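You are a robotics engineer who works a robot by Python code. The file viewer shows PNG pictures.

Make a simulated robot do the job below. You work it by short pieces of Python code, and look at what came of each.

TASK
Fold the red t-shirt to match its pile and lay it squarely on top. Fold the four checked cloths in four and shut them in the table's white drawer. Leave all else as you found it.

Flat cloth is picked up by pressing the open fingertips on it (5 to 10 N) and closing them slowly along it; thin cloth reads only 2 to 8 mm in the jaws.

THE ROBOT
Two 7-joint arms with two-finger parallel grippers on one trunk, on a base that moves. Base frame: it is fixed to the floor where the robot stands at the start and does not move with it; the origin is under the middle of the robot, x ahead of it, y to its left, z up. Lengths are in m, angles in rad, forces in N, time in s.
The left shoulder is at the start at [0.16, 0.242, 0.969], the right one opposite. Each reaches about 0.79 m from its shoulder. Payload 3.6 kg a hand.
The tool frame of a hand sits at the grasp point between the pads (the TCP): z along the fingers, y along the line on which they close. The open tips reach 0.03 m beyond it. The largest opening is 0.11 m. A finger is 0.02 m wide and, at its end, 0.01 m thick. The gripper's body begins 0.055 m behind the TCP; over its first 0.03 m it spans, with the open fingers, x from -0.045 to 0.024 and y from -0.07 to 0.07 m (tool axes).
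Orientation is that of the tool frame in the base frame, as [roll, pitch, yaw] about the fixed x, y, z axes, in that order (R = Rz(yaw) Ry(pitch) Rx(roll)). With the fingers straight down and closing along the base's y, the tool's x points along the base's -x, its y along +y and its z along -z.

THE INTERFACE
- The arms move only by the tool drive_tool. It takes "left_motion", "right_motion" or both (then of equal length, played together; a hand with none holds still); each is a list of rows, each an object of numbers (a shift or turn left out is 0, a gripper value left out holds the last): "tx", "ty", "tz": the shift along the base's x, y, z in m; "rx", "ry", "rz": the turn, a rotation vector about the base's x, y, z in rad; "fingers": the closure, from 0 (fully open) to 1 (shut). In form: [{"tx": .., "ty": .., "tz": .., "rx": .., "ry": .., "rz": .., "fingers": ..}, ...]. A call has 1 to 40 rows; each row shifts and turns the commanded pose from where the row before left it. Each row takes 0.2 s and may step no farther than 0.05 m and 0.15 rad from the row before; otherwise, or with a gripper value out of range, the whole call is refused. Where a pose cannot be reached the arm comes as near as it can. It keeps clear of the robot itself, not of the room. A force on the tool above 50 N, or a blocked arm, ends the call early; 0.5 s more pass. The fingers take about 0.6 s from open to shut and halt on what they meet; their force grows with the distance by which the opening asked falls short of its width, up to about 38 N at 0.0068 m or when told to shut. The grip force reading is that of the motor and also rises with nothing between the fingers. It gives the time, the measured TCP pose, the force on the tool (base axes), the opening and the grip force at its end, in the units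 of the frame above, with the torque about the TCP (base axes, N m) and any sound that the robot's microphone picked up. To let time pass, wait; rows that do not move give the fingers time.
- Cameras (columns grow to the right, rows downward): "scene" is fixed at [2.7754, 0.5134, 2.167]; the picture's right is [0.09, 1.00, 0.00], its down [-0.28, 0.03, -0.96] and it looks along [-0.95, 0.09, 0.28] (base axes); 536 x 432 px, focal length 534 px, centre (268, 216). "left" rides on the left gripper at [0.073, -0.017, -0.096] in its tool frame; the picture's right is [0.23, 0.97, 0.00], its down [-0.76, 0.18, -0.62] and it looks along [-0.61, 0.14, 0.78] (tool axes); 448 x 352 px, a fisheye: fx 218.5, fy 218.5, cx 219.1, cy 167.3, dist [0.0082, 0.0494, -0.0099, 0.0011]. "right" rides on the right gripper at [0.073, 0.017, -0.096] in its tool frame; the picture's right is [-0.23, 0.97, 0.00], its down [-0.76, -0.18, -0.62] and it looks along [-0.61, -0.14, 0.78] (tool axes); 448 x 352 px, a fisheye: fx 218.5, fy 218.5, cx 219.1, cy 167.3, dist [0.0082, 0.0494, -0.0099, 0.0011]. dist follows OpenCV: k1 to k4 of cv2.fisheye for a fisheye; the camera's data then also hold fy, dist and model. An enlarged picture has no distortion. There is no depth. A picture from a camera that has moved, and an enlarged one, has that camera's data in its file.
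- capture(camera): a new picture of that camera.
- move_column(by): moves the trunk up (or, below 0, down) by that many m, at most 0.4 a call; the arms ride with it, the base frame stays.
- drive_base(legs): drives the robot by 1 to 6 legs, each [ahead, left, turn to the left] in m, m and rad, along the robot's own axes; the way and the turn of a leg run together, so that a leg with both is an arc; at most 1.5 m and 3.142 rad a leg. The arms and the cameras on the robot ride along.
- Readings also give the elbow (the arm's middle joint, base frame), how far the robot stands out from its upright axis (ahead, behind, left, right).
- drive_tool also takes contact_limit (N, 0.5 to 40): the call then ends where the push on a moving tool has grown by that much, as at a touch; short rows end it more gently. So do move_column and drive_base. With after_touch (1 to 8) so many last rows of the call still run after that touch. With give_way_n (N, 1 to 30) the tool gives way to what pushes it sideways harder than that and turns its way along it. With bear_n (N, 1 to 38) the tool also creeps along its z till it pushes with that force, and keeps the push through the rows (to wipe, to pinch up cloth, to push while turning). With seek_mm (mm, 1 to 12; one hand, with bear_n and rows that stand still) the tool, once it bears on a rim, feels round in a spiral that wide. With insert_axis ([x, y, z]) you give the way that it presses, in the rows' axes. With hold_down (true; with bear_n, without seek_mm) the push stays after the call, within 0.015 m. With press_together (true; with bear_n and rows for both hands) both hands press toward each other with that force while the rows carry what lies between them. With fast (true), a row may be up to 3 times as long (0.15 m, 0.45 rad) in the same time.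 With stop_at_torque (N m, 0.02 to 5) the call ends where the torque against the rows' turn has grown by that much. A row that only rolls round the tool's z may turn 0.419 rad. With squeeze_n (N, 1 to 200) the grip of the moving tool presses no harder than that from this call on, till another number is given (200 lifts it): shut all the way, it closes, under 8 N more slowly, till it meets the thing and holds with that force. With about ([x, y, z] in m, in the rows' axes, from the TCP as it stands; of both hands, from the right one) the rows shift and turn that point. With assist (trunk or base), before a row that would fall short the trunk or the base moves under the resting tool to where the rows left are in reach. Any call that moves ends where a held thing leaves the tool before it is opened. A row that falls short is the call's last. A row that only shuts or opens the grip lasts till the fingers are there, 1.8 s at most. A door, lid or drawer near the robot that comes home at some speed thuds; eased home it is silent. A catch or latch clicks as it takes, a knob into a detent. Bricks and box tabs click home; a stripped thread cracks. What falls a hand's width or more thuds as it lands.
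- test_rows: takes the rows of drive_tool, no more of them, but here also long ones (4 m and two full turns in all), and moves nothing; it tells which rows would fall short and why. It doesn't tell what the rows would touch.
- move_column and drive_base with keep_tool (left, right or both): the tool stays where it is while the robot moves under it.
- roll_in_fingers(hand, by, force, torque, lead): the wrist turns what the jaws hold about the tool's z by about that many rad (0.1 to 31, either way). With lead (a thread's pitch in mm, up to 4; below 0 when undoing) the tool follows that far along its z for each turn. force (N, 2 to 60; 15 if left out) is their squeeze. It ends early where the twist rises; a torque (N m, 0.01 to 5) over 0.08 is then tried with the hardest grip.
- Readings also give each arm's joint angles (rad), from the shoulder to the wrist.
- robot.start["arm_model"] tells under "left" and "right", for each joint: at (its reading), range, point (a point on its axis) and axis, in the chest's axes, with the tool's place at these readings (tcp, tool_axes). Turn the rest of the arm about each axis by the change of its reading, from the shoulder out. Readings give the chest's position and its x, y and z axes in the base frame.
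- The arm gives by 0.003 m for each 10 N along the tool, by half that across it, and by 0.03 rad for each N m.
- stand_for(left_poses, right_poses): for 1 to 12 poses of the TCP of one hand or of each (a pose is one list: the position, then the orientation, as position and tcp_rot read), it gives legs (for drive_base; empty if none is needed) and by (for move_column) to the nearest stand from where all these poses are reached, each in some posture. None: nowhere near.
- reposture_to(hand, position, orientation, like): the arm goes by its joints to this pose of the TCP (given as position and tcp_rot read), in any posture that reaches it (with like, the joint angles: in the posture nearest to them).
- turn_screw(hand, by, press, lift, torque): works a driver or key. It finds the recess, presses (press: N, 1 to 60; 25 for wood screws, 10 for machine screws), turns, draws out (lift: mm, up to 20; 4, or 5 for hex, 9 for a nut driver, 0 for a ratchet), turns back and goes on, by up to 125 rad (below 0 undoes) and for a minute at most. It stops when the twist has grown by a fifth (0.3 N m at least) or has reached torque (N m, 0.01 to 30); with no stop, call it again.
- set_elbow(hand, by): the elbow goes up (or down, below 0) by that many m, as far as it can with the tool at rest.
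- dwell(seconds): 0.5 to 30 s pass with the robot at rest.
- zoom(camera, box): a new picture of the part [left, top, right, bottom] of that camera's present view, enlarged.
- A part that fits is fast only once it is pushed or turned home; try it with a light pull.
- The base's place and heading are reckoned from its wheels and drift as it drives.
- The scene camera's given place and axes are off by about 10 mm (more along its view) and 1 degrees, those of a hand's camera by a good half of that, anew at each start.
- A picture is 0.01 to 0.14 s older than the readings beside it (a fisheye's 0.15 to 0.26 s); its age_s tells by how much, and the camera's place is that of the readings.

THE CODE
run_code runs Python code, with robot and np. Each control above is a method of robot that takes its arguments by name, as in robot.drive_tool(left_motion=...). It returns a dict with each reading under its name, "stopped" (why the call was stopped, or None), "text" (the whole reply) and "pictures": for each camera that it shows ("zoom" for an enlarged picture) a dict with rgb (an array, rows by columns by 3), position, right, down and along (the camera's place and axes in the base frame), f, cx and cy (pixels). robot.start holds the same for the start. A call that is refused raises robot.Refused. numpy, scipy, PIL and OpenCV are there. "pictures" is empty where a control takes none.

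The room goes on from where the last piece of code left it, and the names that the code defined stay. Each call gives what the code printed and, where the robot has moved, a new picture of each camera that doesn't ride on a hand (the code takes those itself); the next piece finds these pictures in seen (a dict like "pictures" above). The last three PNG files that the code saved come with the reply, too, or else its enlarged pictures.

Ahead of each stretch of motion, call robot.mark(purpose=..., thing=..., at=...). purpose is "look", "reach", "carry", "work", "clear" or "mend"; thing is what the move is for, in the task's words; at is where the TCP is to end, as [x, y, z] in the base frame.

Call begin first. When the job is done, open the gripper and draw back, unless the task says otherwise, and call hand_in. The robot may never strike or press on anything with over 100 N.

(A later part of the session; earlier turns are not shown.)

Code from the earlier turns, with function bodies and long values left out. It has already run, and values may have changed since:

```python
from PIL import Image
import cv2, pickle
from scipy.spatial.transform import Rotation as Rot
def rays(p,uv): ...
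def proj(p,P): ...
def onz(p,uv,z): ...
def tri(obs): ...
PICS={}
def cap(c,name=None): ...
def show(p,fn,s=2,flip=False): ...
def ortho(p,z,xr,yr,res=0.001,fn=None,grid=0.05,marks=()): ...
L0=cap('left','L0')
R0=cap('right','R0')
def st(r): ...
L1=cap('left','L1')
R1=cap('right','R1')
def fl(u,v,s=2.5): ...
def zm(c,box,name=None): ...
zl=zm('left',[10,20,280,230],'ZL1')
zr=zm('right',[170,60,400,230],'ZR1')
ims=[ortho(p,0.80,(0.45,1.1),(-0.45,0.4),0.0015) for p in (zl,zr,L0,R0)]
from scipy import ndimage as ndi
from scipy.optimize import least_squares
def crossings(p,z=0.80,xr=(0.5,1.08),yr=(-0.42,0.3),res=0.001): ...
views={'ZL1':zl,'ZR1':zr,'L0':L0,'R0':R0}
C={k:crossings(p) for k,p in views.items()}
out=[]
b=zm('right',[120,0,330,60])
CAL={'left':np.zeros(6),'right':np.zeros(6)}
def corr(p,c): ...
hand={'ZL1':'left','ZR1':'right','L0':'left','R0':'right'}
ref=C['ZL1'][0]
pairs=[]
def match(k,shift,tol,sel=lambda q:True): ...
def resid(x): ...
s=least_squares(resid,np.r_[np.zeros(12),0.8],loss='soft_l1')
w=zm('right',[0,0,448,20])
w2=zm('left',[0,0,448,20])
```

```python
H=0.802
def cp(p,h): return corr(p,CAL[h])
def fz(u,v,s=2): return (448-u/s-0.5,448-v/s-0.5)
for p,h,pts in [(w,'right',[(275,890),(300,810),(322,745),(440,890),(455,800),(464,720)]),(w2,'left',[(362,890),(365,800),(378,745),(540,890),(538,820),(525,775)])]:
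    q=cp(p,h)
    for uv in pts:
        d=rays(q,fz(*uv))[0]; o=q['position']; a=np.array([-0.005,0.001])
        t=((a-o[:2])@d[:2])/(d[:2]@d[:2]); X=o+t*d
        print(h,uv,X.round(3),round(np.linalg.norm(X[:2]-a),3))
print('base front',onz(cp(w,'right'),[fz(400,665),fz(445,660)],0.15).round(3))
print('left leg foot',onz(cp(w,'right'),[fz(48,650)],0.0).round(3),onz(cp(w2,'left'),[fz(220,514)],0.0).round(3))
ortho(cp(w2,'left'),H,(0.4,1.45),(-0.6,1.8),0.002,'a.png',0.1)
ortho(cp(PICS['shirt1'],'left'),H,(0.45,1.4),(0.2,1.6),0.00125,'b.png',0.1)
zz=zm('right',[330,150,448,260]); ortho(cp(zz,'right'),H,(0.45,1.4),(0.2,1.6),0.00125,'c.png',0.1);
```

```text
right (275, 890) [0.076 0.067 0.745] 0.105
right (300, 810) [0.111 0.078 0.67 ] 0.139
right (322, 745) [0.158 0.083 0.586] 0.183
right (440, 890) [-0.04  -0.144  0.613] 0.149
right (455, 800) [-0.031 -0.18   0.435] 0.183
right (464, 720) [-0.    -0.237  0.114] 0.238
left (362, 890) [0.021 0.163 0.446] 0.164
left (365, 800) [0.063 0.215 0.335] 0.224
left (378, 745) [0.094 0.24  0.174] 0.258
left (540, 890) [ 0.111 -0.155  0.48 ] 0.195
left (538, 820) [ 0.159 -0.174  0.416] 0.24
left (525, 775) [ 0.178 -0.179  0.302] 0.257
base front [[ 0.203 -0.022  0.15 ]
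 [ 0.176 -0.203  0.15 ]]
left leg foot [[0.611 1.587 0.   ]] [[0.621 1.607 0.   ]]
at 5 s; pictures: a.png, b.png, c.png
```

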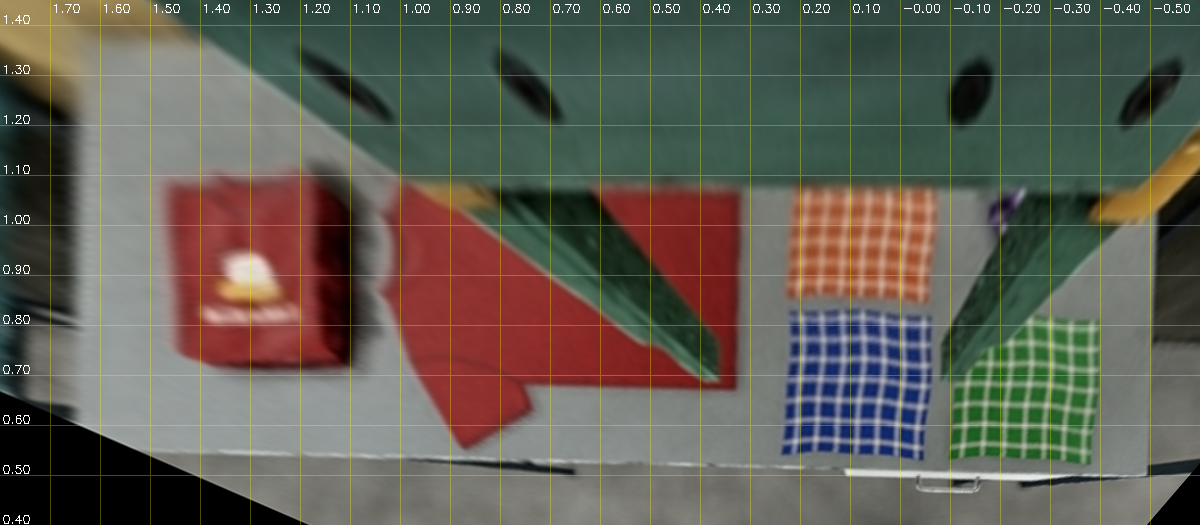

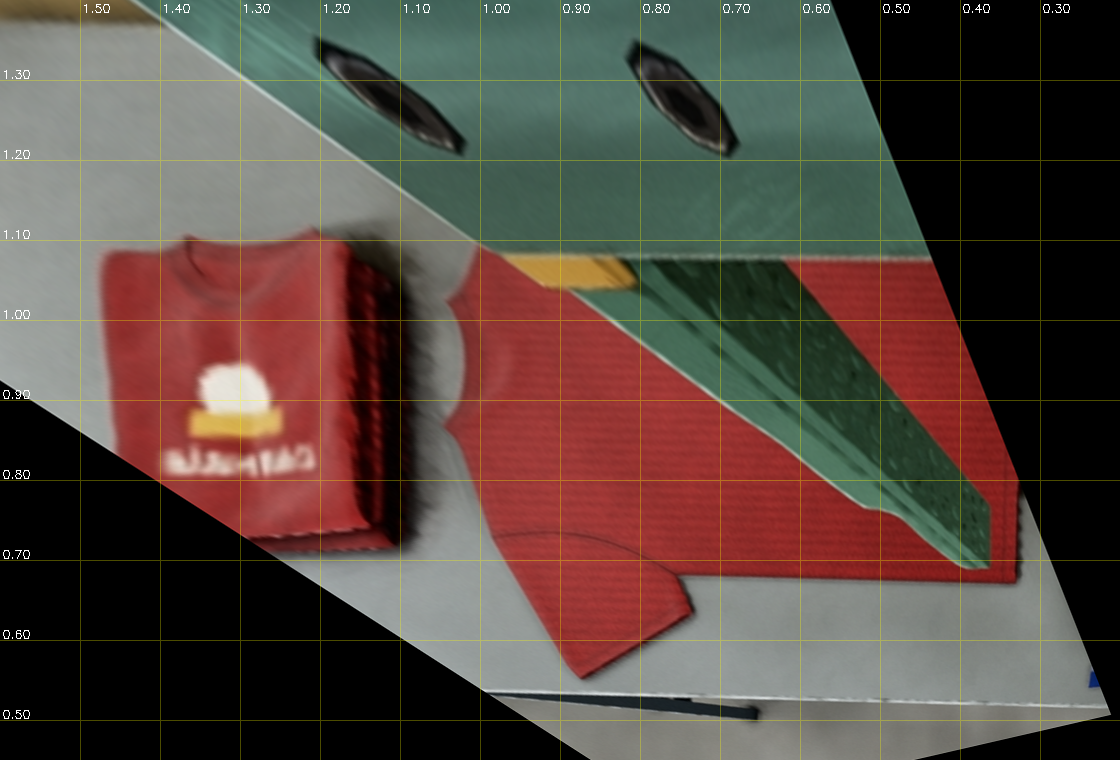

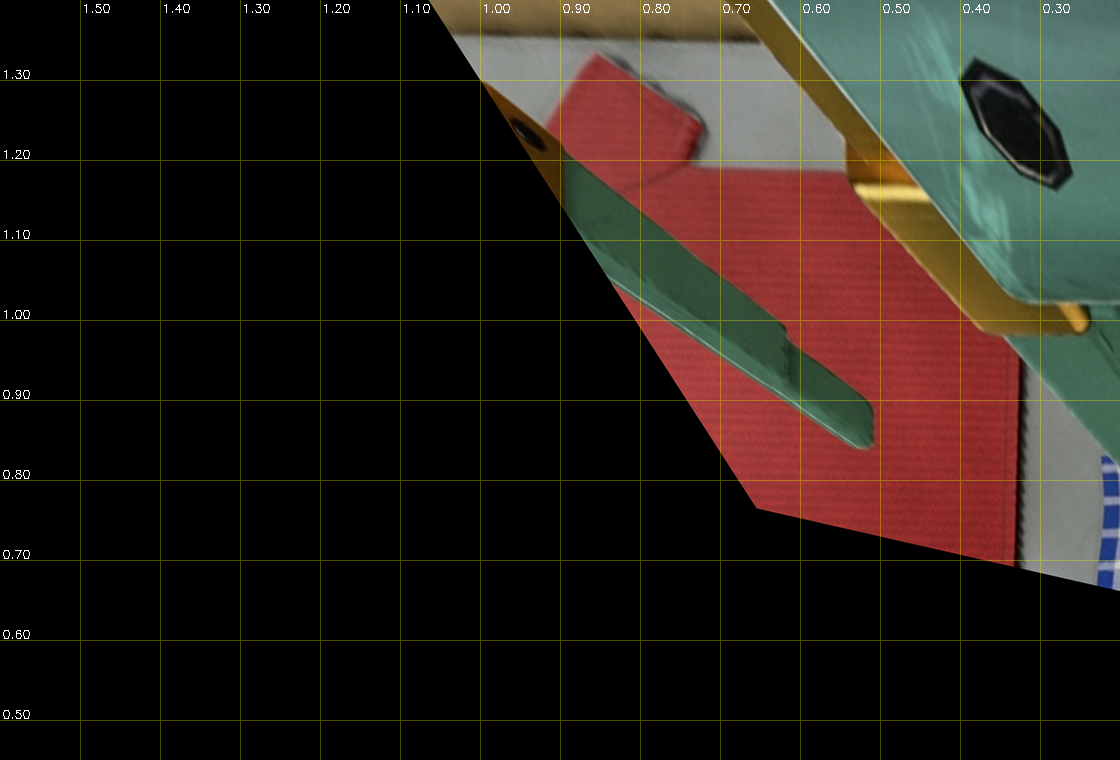

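```python
AM=robot.start['arm_model']
def rv(v): return Rot.from_rotvec(v).as_matrix()
def fk(h,q,full=False):
    m=AM[h]; R=np.eye(3); t=np.zeros(3); pts=[];axs=[]
    for i in range(7):
        a=np.array(m['axis'][i]); a=a/np.linalg.norm(a); p=np.array(m['point'][i])
        pts.append(R@p+t); axs.append(R@a)
        Ri=rv(a*(q[i]-m['at'][i])); t=R@(p-Ri@p)+t; R=R@Ri
    P=R@np.array(m['tcp'])+t; Rt=R@np.array(m['tool_axes']).T
    return (P,Rt,np.array(pts),np.array(axs)) if full else (P,Rt)
R0m=np.diag([-1.,1,-1])
def ori(yaw=0,tilt=0,tdir=0):
    # yaw (deg) about z; tilt (deg): fingers lean so that they point toward the horizontal direction tdir (deg)
    ax=np.array([np.sin(np.radians(tdir)),-np.cos(np.radians(tdir)),0])
    return rv(ax*np.radians(tilt))@rv([0,0,np.radians(yaw)])@R0m
def rpy(R): return list(Rot.from_matrix(R).as_euler('xyz'))
def pose(P,R): return [float(v) for v in list(P)+rpy(R)]
def chest(base,cz):
    th=np.interp(cz,[0.886,0.976,1.3255],[0.49,0.4037,0.0526])
    Rb=rv([0,0,base[2]]); return np.array([base[0],base[1],0])+Rb@np.array([0.005+0.36*np.sin(th),0,cz]),Rb@rv([0,th,0])
def ik(h,P,R,base,cz,q0,it=150):
    c,Rc=chest(base,cz); Pl=Rc.T@(np.array(P)-c); Rl=Rc.T@R; q=np.array(q0,float); rg=np.array(AM[h]['range'])
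    for _ in range(it):
        p,r,pts,axs=fk(h,q,True)
        e=np.r_[Pl-p,0.3*Rot.from_matrix(Rl@r.T).as_rotvec()]
        if np.linalg.norm(e)<1e-4: break
        J=np.vstack([np.cross(axs,p-pts).T,0.3*axs.T])
        dq=J.T@np.linalg.solve(J@J.T+1e-3*np.eye(6),e)
        act=((q<=rg[:,0]+0.021)&(dq<0))|((q>=rg[:,1]-0.021)&(dq>0))
        if act.any():
            J[:,act]=0; dq=J.T@np.linalg.solve(J@J.T+1e-3*np.eye(6),e)
        dq*=min(1,0.25/max(abs(dq).max(),1e-9)); q=np.clip(q+dq,rg[:,0]+0.02,rg[:,1]-0.02)
    return q,np.linalg.norm(e),Rc@pts[3]+c
Q0={h:AM[h]['at'] for h in('left','right')}
print(ori(0,30,0)[:,2])
for h,y in(('left',0.24),('right',-0.24)):
  for yaw in(0,-90,90):
    for x in(0.35,0.5,0.7,0.76,0.8):
        q,e,el=ik(h,[x,y,0.83],ori(yaw),(0,0,0),0.976,Q0[h]); print(h,yaw,x,q.round(2),round(e,3),el.round(2))
print(robot.stand_for(left_poses=[pose([1.31,0.86,0.83],ori(0))],right_poses=[pose([1.17,0.35,0.83],ori(0))]))
print(robot.stand_for(left_poses=[pose([1.09,0.86,0.83],ori(0))],right_poses=[pose([0.95,0.35,0.83],ori(0))]))
```

```text
[ 0.5        0.        -0.8660254]
left 0 0.35 [ 2.08  1.14 -1.42  2.49  2.6  -2.1   2.1 ] 0.047 [0.32 0.51 0.99]
left 0 0.5 [ 2.    1.   -1.42  2.14  2.4  -2.11  1.88] 0.0 [0.36 0.49 0.98]
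left 0 0.7 [ 1.93  0.52 -1.31  1.13  2.22 -2.22  1.38] 0.0 [0.45 0.37 0.96]
left 0 0.76 [ 1.99  0.2  -1.24  0.45  2.02 -2.15  0.97] 0.0 [0.48 0.28 0.98]
left 0 0.8 [ 1.99  0.08 -0.96  0.22  1.65 -2.05  0.78] 0.03 [0.48 0.24 1.  ]
left -90 0.35 [ 1.71  1.08 -1.01  2.49  2.76 -2.4   0.78] 0.047 [0.33 0.51 0.94]
left -90 0.5 [ 1.69  0.93 -1.04  2.14  2.54 -2.46  0.55] 0.0 [0.37 0.48 0.92]
left -90 0.7 [ 1.72  0.42 -0.85  1.13  2.17 -2.65  0.05] 0.0 [0.45 0.35 0.91]
left -90 0.76 [ 1.9   0.15 -0.75  0.45  1.63 -2.3  -0.56] 0.0 [0.48 0.27 0.97]
left -90 0.8 [ 1.99  0.07 -0.86  0.19  1.56 -2.05 -0.8 ] 0.03 [0.48 0.24 0.99]
left 90 0.35 [ 2.95  0.95 -2.55  2.49  2.33 -1.3   2.98] 0.067 [0.29 0.49 1.12]
left 90 0.5 [ 2.8   0.82 -2.4   2.14  2.35 -1.39  2.98] 0.0 [0.34 0.46 1.12]
left 90 0.7 [ 2.13  0.53 -1.69  1.13  2.34 -1.94  2.79] 0.0 [0.44 0.38 1.01]
left 90 0.76 [ 2.07  0.21 -1.63  0.45  2.31 -2.01  2.48] 0.0 [0.47 0.28 1.  ]
left 90 0.8 [ 2.03  0.05 -1.03  0.13  1.69 -2.    2.29] 0.03 [0.48 0.25 0.99]
right 0 0.35 [ 1.89  1.12 -1.2   2.49 -2.08  2.24 -2.54] 0.047 [ 0.33 -0.51  0.96]
right 0 0.5 [ 1.92  0.99 -1.33  2.14 -2.25  2.18 -2.75] 0.0 [ 0.36 -0.49  0.97]
right 0 0.7 [ 2.39  0.49 -2.18  1.25 -1.57  1.56 -2.98] 0.018 [ 0.43 -0.37  1.07]
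right 0 0.76 [ 2.33  0.4  -2.17  1.07 -1.57  1.51 -2.98] 0.052 [ 0.45 -0.34  1.06]
right 0 0.8 [ 2.29  0.35 -2.17  0.96 -1.57  1.48 -2.98] 0.076 [ 0.46 -0.33  1.05]
right -90 0.35 [ 1.72  1.08 -1.02  2.49 -2.2   2.39 -1.04] 0.047 [ 0.33 -0.51  0.94]
right -90 0.5 [ 1.74  0.95 -1.11  2.14 -2.43  2.38 -1.3 ] 0.0 [ 0.36 -0.48  0.94]
right -90 0.7 [ 1.91  0.51 -1.25  1.13 -2.57  2.27 -1.8 ] 0.0 [ 0.45 -0.37  0.96]
right -90 0.76 [ 2.    0.2  -1.28  0.45 -2.57  2.13 -2.08] 0.0 [ 0.48 -0.28  0.98]
right -90 0.8 [ 2.03  0.15 -1.38  0.33 -2.42  2.01 -2.07] 0.031 [ 0.48 -0.22  1.  ]
right 90 0.35 [ 2.84  0.22 -2.55  2.49 -1.67  0.76 -2.98] 0.134 [ 0.38 -0.3   1.19]
right 90 0.5 [ 2.95  0.43 -2.55  2.49 -1.89  0.87 -2.98] 0.135 [ 0.35 -0.36  1.2 ]
right 90 0.7 [ 2.62  0.43 -2.55  2.   -2.12  0.76 -2.98] 0.209 [ 0.41 -0.36  1.12]
right 90 0.76 [ 2.54  0.43 -2.55  1.83 -2.16  0.68 -2.98] 0.231 [ 0.42 -0.36  1.1 ]
right 90 0.8 [ 2.49  0.42 -2.55  1.72 -2.18  0.61 -2.98] 0.246 [ 0.43 -0.35  1.09]
{'stopped': None, 'text': 'legs: None\nby: None', 'legs': None, 'by': None, 'pictures': {}}
{'stopped': None, 'text': 'legs: [[0.375, 0.675, 0.0], [0.0, 0.0, -0.262]]\nby: -0.2', 'legs': [[0.375, 0.675, 0.0], [0.0, 0.0, -0.262]], 'by': -0.2, 'pictures': {}}
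at 5 s; pictures: scene
```

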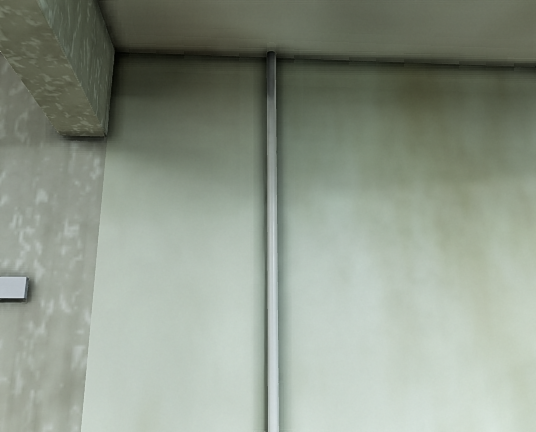

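```python
from scipy.spatial.transform import Slerp
from scipy.interpolate import PchipInterpolator
S={}
def upd(r):
    for k,v in r.items():
        if k not in('pictures','text'): S[k]=v
    return r
def cur(h): return np.array(S[h+'_position']),Rot.from_euler('xyz',S[h+'_tcp_rot']).as_matrix()
def brief():
    for h in('left','right'):
        P,R=cur(h); yaw=np.degrees(np.arctan2(-R[0,1],R[1,1]))
        print(h,P.round(4),'z',R[:,2].round(2),'yaw',round(yaw,1),'F',S[h+'_ft_force'],'gap',S[h+'_finger_gap'],'grip',S[h+'_grip_force'],'q',np.round(S[h+'_joint angles'],2),'el',np.round(S[h+'_elbow'],2))
    print('t',S['time'],'base',S['robot x, y, heading'],'chest',S['chest position'],'stopped',S['stopped'])
def say(r):
    keys=('time','left_','right_','trunk travel','robot x','stands out','chest')
    ex=[l for l in r['text'].split('\n') if not l.startswith(keys)]
    if ex: print(' | '.join(ex))
def do(f,**k):
    r=upd(getattr(robot,f)(**k)); say(r); return r
def gapf(g): return float(np.clip(1-g/0.11,0,1))
def torows(P0,Rr0,poses):
    rows=[];P=P0;R=Rr0
    for p,r,f in poses:
        d=p-P; w=Rot.from_matrix(r@R.T).as_rotvec()
        row=dict(tx=float(d[0]),ty=float(d[1]),tz=float(d[2]),rx=float(w[0]),ry=float(w[1]),rz=float(w[2]))
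        if f is not None: row['fingers']=float(f)
        rows.append(row);P=p;R=r
    return rows
def dense(h,wps,m=400,start=None):
    # wps: list of (pos, R or None, closure or None); smooth curve through them, parameter 0..len(wps)
    P0,Rr=start if start is not None else cur(h)
    Ps=[P0];Rs=[Rr];Fs=[gapf(S[h+'_finger_gap'])];usef=False
    for p,r,f in wps:
        Ps.append(Ps[-1] if p is None else np.array(p,float)); Rs.append(Rs[-1] if r is None else r)
        Fs.append(Fs[-1] if f is None else f); usef|=f is not None
    u=np.arange(len(Ps)); uu=np.linspace(0,u[-1],m)
    return PchipInterpolator(u,np.array(Ps))(uu),Slerp(u,Rot.from_matrix(Rs))(uu),(np.interp(uu,u,Fs) if usef else None)
def plan(left=None,right=None,step=0.04,rstep=0.13,ease=True):
    D={h:dense(h,w) for h,w in(('left',left),('right',right)) if w is not None}
    c=np.zeros(399)
    for P,R,F in D.values():
        c=np.maximum(c,np.linalg.norm(np.diff(P,axis=0),axis=1)/step)
        c=np.maximum(c,(R[1:]*R[:-1].inv()).magnitude()/rstep)
        if F is not None: c=np.maximum(c,abs(np.diff(F))/0.25)
    s=np.r_[0,np.cumsum(c+1e-9)]
    n=max(1,int(np.ceil(s[-1]+(1.0 if ease else 0))))
    wgt=np.ones(n)
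    if ease and n>2: wgt[0]=wgt[-1]=0.5
    ts=np.cumsum(wgt)/wgt.sum()*s[-1]; idx=np.interp(ts,s,np.arange(400))
    out={}
    for h,(P,R,F) in D.items():
        sl=Slerp(np.arange(400),R); idx=np.clip(idx,0,399)
        poses=[(np.array([np.interp(i,np.arange(400),P[:,k]) for k in range(3)]),sl(i).as_matrix(),None if F is None else np.interp(i,np.arange(400),F)) for i in idx]
        out[h+'_motion']=torows(*cur(h),poses)
    return out
def test(m):
    n=len(next(iter(m.values())))
    r=robot.test_rows(**{k:v[:40] for k,v in m.items()}); print(n,'rows:',r['text']); return r
def run(m,**k):
    n=len(next(iter(m.values())))
    for i in range(0,n,40):
        r=do('drive_tool',**{a:v[i:i+40] for a,v in m.items()},**k)
        if r['stopped']: break
    return r
def Z(h,box,name=None):
    p=zm(h,box); p['hand']=h; p['tcp']=cur(h)
    if name: PICS[name]=p
    return cp(p,h)
robot.mark(purpose='reach',thing='red t-shirt',at=[0.54,0.72,1.19])
do('drive_base',legs=[[0.025,0.61,0.0]]); brief()
a=Z('left',[20,30,420,240],'L2'); b=Z('right',[60,30,448,240],'R2')
ortho(a,H,(0.45,1.4),(-0.1,1.6),0.00125,'a.png',0.1);ortho(b,H,(0.45,1.4),(-0.1,1.6),0.00125,'b.png',0.1)
c=Z('left',[290,130,420,260],'pile2'); show(c,'c.png',2,True)
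```

```text
left [0.5419 0.7076 1.1889] z [ 0.01 -0.   -1.  ] yaw 0.2 F [-0.1, -0.2, -0.1] gap 0.1101 grip 0.0 q [ 1.86  0.38 -1.76  1.38  2.37 -1.82  1.55] el [0.35 0.93 1.39]
right [0.4129 0.3562 1.2732] z [ 0.    0.01 -1.  ] yaw 0.3 F [-0.1, 0.1, 0.2] gap 0.1101 grip 0.1 q [ 2.02  0.95 -1.6   1.99 -1.99  2.16 -2.83] el [0.25 0.12 1.4 ]
t 8.8 base [0.0223, 0.5984, 0.002] chest [0.0428, 0.5981, 1.3256] stopped None
at 9 s; pictures: scene, a.png, b.png, c.png
```

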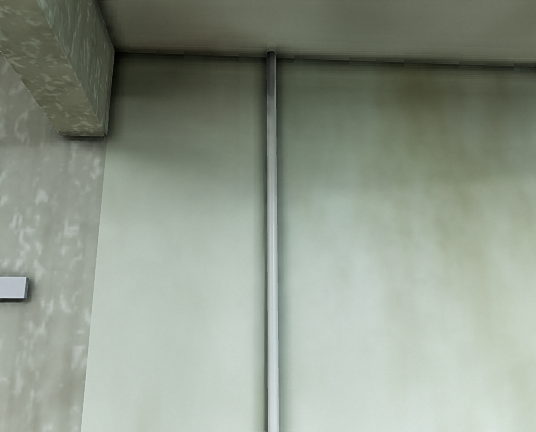

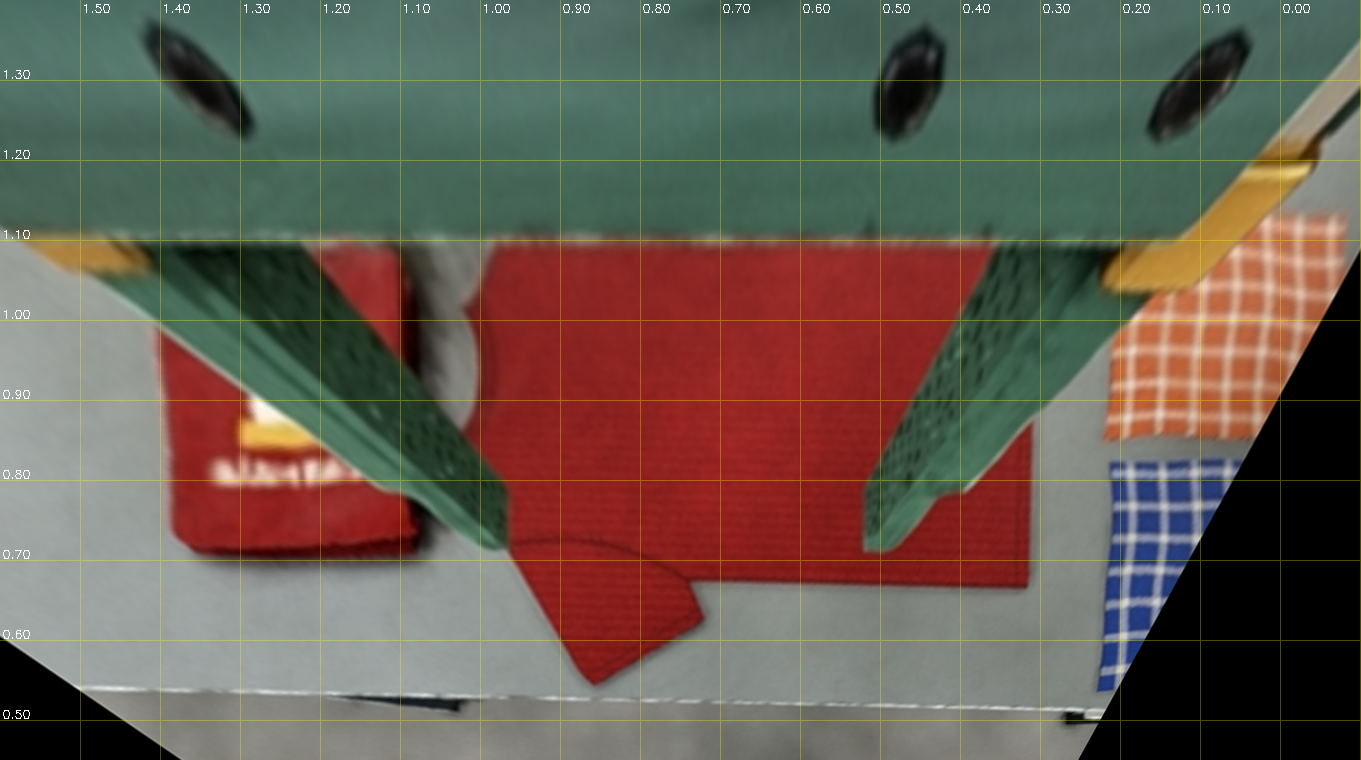

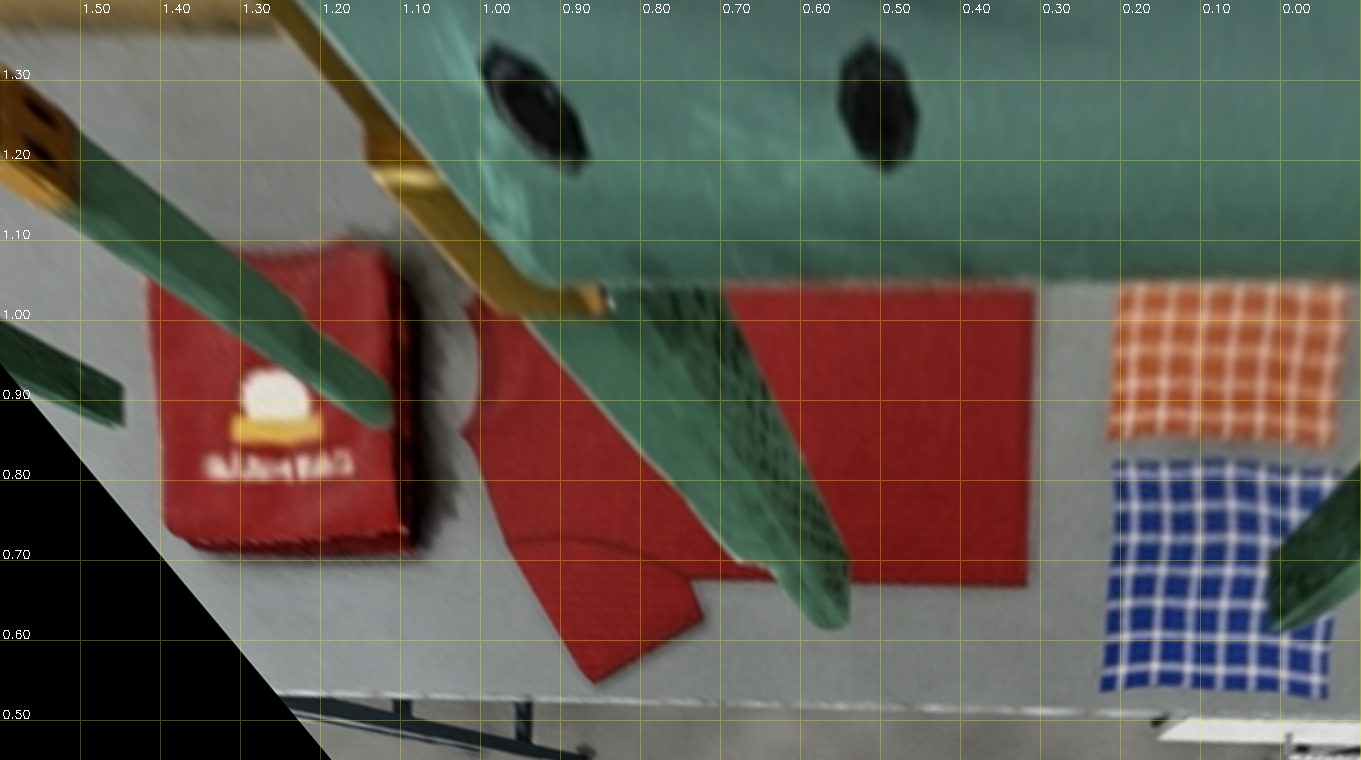

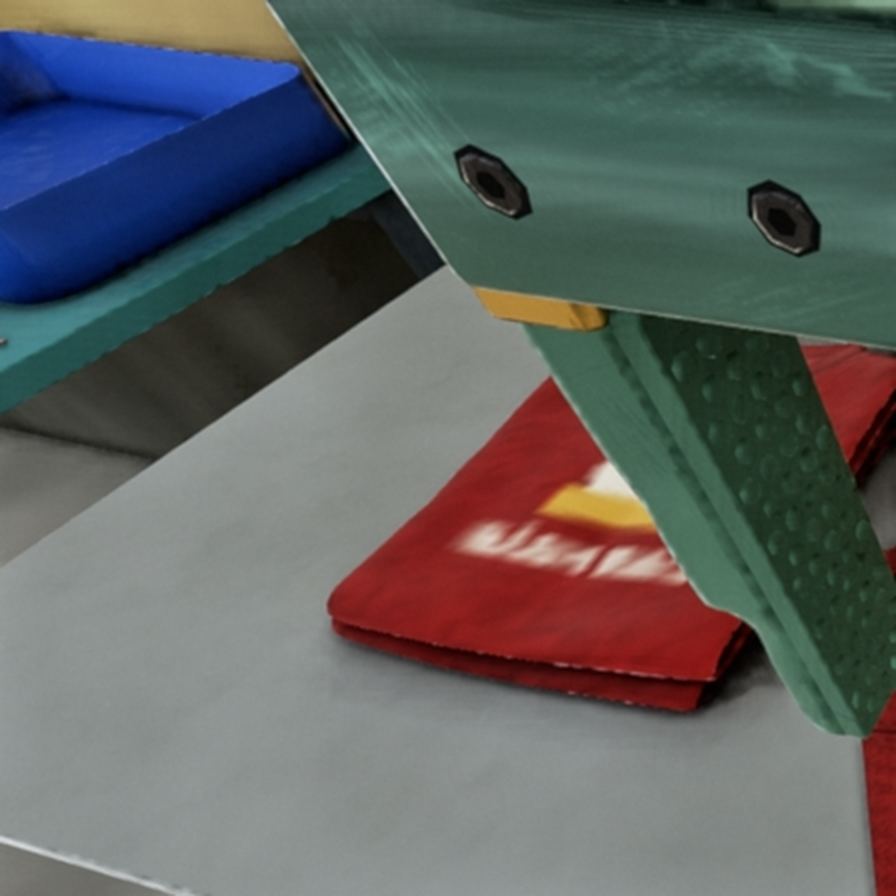

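```python
d=Z('right',[350,120,448,230],'pile2r'); show(d,'a.png',2,True)
ims=[]
for z in (0.82,0.835,0.85):
    ims.append(np.hstack([ortho(p,z,(0.64,1.14),(1.0,1.45),0.00125) for p in (c,d)]))
Image.fromarray(np.vstack(ims)).save('b.png')
ortho(d,0.835,(0.62,1.14),(1.0,1.45),0.0006,'c.png',0.05);
```

```text
at 9 s; pictures: a.png, b.png, c.png
```

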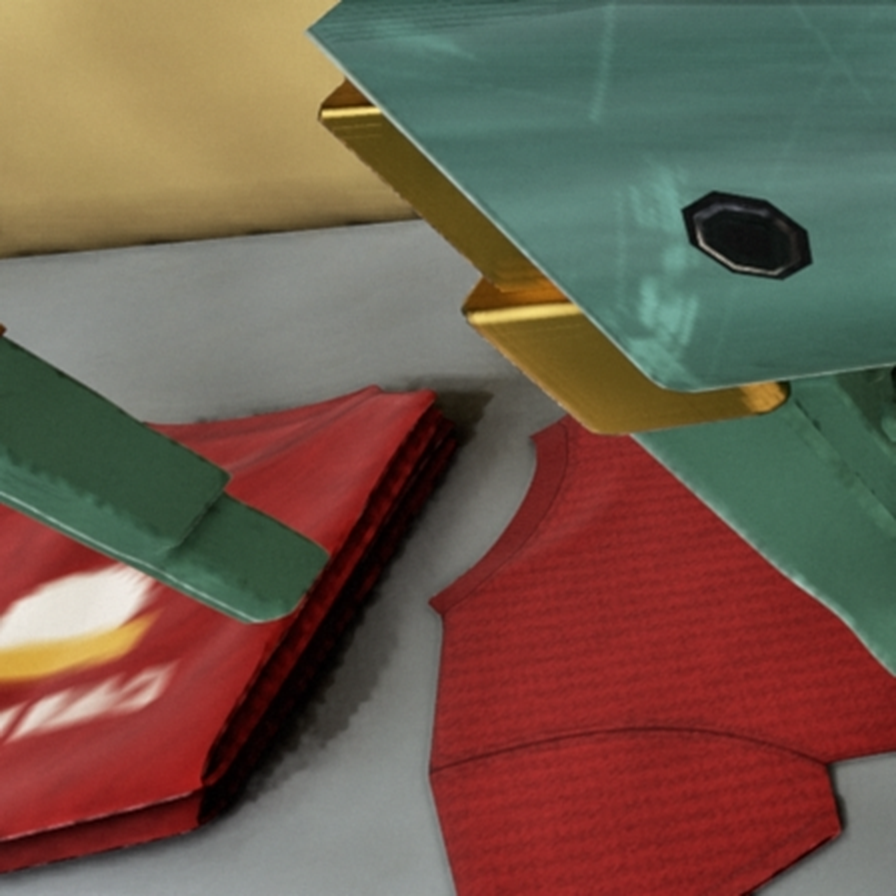

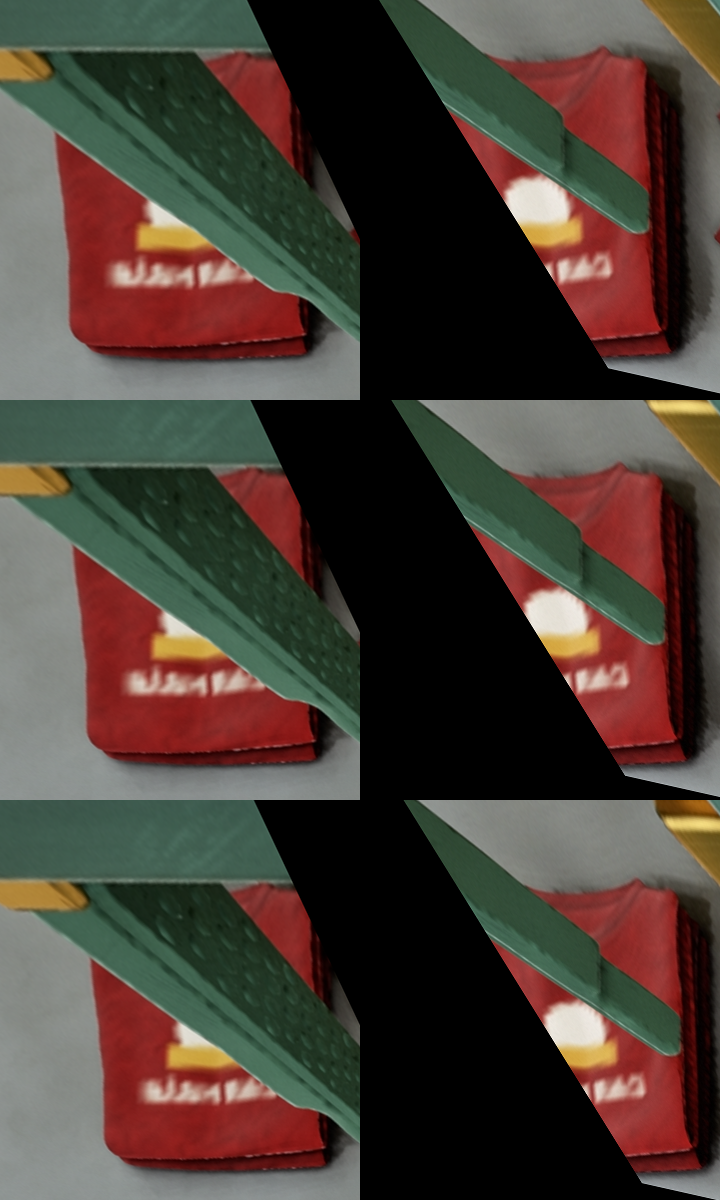

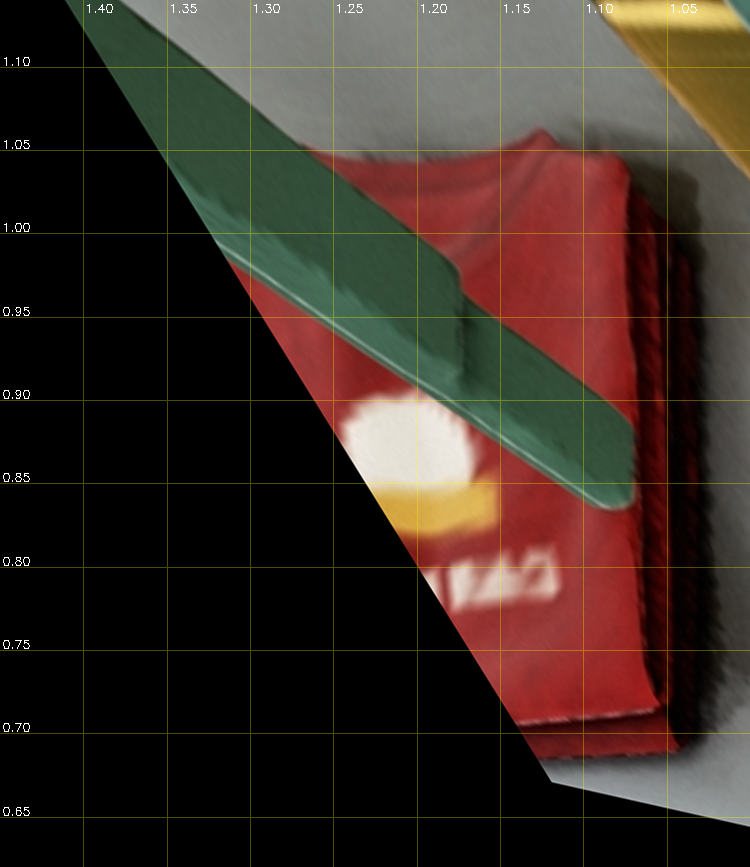

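```python
robot.mark(purpose='reach',thing='red t-shirt: near sleeve tip and hem corner',at=[0.582,0.849,0.832])
do('move_column',by=-0.225); brief()
g=gapf(0.042)
m=plan(left=[([0.582,0.849,H+0.03+0.035],ori(-90),g)],right=[([0.696,0.333,H+0.03+0.035],ori(-90),g)])
t=test(m)
```

```text
left [0.5414 0.7082 0.9642] z [ 0.01 -0.   -1.  ] yaw 0.2 F [0.4, -0.1, 0.6] gap 0.1101 grip 0.1 q [ 2.12  0.49 -1.8   1.72  2.36 -1.74  1.72] el [0.4  0.96 1.18]
right [0.4129 0.3567 1.0488] z [ 0.    0.01 -1.  ] yaw 0.2 F [-0.1, 0.5, 0.0] gap 0.1101 grip 0.1 q [ 2.19  1.05 -1.47  2.23 -1.95  2.23 -2.7 ] el [0.3  0.1  1.17]
t 12.2 base [0.0221, 0.5981, 0.002] chest [0.109, 0.5989, 1.1014] stopped None
14 rows: every row is in reach
at 12 s; pictures: scene
```

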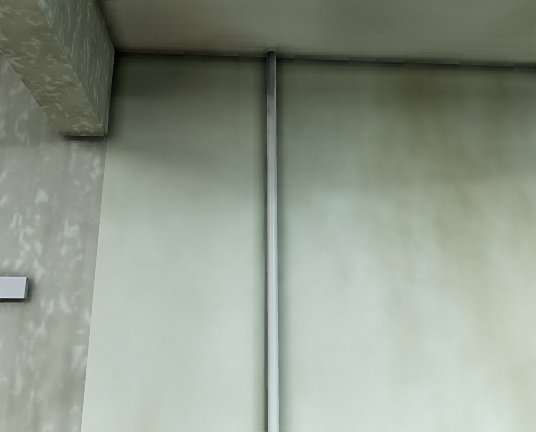

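```python
run(m); brief()
def local(h,z=None,r=0.12,box=(70,20,370,240),res=0.0005,c=None):
    p=Z(h,box); P,R=cur(h); z=H if z is None else z
    if c is None: c=P
    g=S[h+'_finger_gap']/2
    mk=[P+R@np.array([sx*0.01,sy*gg,0.03]) for sx in(-1,1) for sy in(-1,1) for gg in (g,g+0.01)]
    ortho(p,z,(c[0]-r,c[0]+r),(c[1]-r,c[1]+r),res,'tmp.png',0.02 if r<0.13 else 0.05,marks=mk)
    return np.array(Image.open('tmp.png')),p
def both(fn='a.png',**k):
    a,pa=local('left',**k); b,pb=local('right',**k)
    n=min(a.shape[0],b.shape[0])
    Image.fromarray(np.hstack([a[:n],b[:n]])).save(fn)
    Image.fromarray(np.hstack([pa['rgb'][::-1,::-1],pb['rgb'][::-1,::-1]])).resize((1344,672),Image.LANCZOS).save('raw.png')
    return pa,pb
pa,pb=both()
```

```text
left joints allow a turn about the tool's z of: [3.316, -3.316] | right joints allow a turn about the tool's z of: [4.887, -1.222]
left [0.5825 0.8488 0.866 ] z [-0.01  0.01 -1.  ] yaw -89.9 F [0.0, -0.4, -0.2] gap 0.0419 grip 0.1 q [ 1.67  0.78 -1.49  1.61  2.08 -1.9  -0.13] el [0.37 1.04 1.06]
right [0.6959 0.3335 0.8671] z [-0.  0. -1.] yaw -89.7 F [-0.1, 0.2, -0.2] gap 0.0419 grip 0.1 q [ 1.71  0.47 -1.51  0.88 -2.23  1.85 -1.75] el [0.42 0.24 1.07]
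t 16.0 base [0.0222, 0.5981, 0.002] chest [0.1095, 0.5991, 1.1012] stopped None
at 16 s; pictures: scene, tmp.png, a.png, raw.png
```

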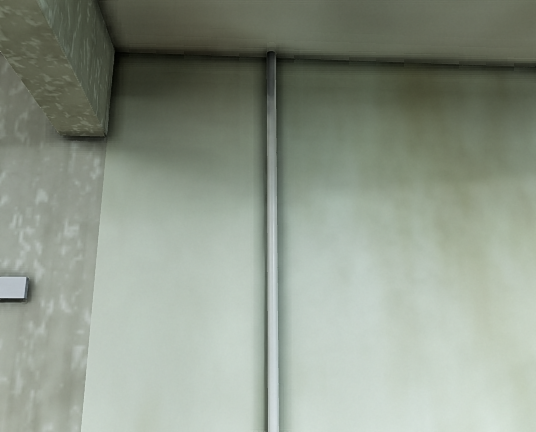

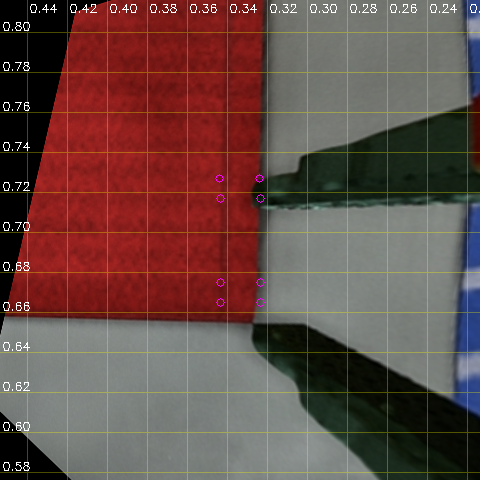

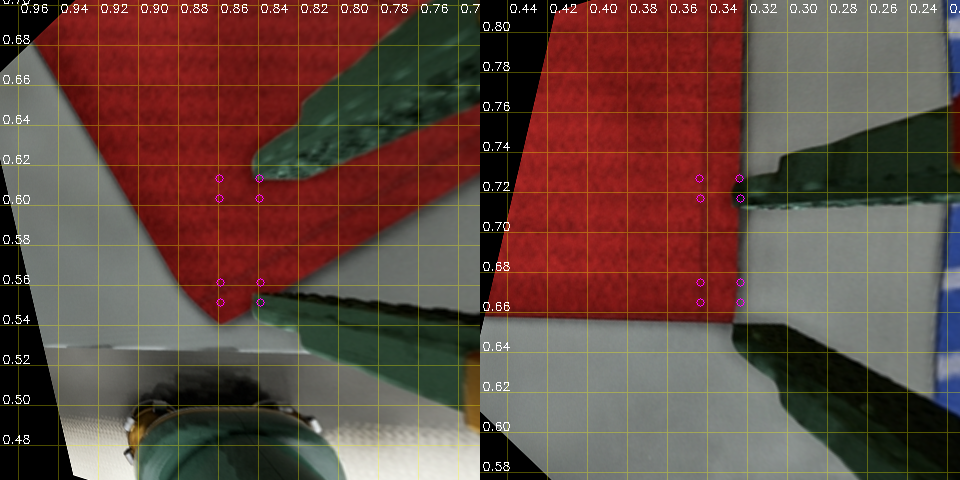

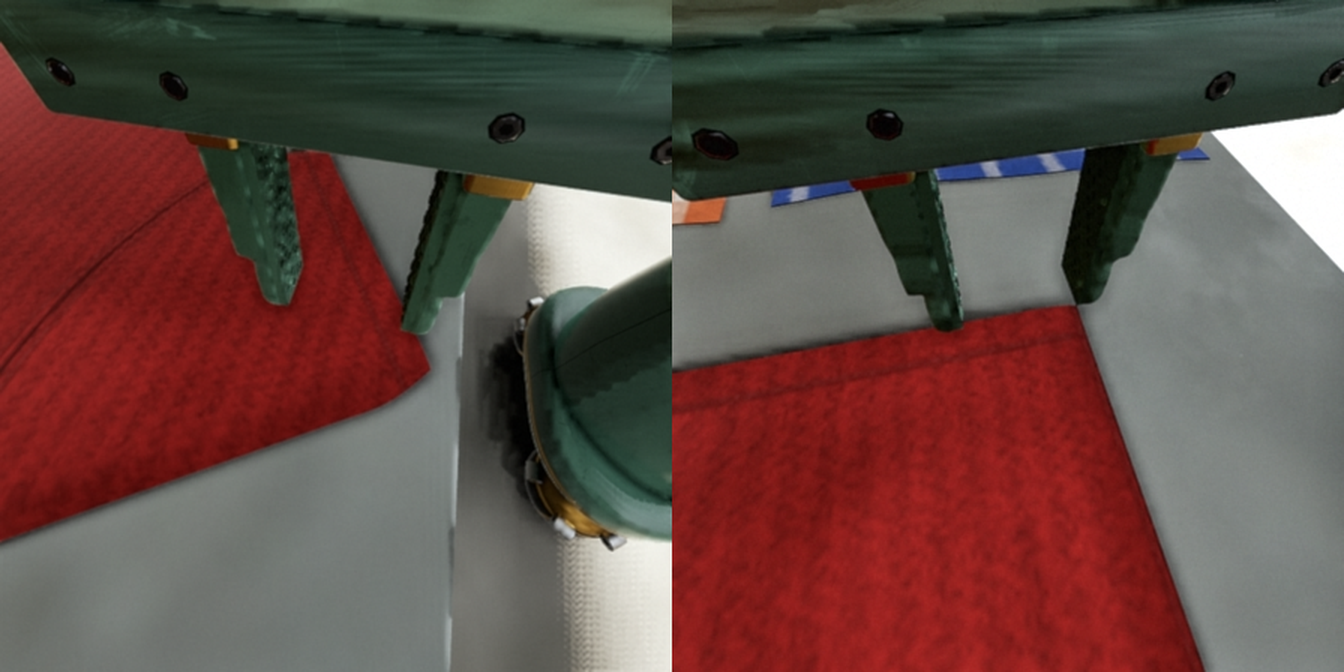

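```python
def ortho(p,z,xr,yr,res=0.001,fn=None,grid=0.05,marks=(),ann=False):
    xs=np.arange(xr[1],xr[0],-res); ys=np.arange(yr[1],yr[0],-res)
    X,Y=np.meshgrid(xs,ys,indexing='ij'); W=np.stack([X.ravel(),Y.ravel(),np.full(X.size,z)],1)
    uv=proj(p,W).astype(np.float32)
    if p.get('model')!='fisheye': uv[((W-p['position'])@p['along'])<=0]=-10
    im=cv2.remap(np.ascontiguousarray(p['rgb']),uv[:,0].reshape(X.shape),uv[:,1].reshape(X.shape),cv2.INTER_CUBIC)
    if not(fn or ann): return im
    ov=im.copy(); gx=np.arange(np.ceil(xr[0]/grid)*grid,xr[1],grid); gy=np.arange(np.ceil(yr[0]/grid)*grid,yr[1],grid)
    for x in gx: r=int(round((xr[1]-x)/res)); cv2.line(ov,(0,r),(im.shape[1],r),(255,255,0),1)
    for y in gy: c=int(round((yr[1]-y)/res)); cv2.line(ov,(c,0),(c,im.shape[0]),(255,255,0),1)
    im=cv2.addWeighted(ov,0.25,im,0.75,0)
    for x in gx: cv2.putText(im,f'{x:.2f}',(2,int(round((xr[1]-x)/res))-2),0,0.4,(255,255,255),1)
    for y in gy: cv2.putText(im,f'{y:.2f}',(int(round((yr[1]-y)/res))+2,12),0,0.4,(255,255,255),1)
    for m_ in marks: cv2.circle(im,(int(round((yr[1]-m_[1])/res)),int(round((xr[1]-m_[0])/res))),3,(255,0,255),1)
    if fn: Image.fromarray(im).save(fn)
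    return im
def local(h,z=None,r=0.12,box=(70,20,370,240),res=0.0005,c=None):
    p=Z(h,box); P,R=cur(h); z=H if z is None else z
    if c is None: c=P
    g=S[h+'_finger_gap']/2
    mk=[P+R@np.array([sx*0.01,sy*gg,0.03]) for sx in(-1,1) for sy in(-1,1) for gg in (g,g+0.01)]
    return ortho(p,z,(c[0]-r,c[0]+r),(c[1]-r,c[1]+r),res,None,0.02 if r<0.13 else 0.05,marks=mk,ann=True),p
ims=[]
for h in('left','right'):
    p=Z(h,(150,80,290,220),'F'+h); P,R=cur(h); g=S[h+'_finger_gap']/2
    im=np.array(Image.fromarray(p['rgb']).resize((896,896),Image.LANCZOS)); im=(255*(im/255.)**0.6).astype(np.uint8)
    for sy in(-1,1):
        for sx in(-1,1):
            u=proj(p,[P+R@np.array([sx*0.01,sy*g,z]) for z in(0.03,-0.02)])*2+0.5
            cv2.line(im,tuple(u[0].astype(int)),tuple(u[1].astype(int)),(255,0,255),1)
    Image.fromarray(im).save(h+'.png')
Image.fromarray(np.hstack([L1['rgb'][200:330],R1['rgb'][200:330]])).resize((1792,260),Image.LANCZOS).save('a.png')
```

```text
at 16 s; pictures: left.png, right.png, a.png
```

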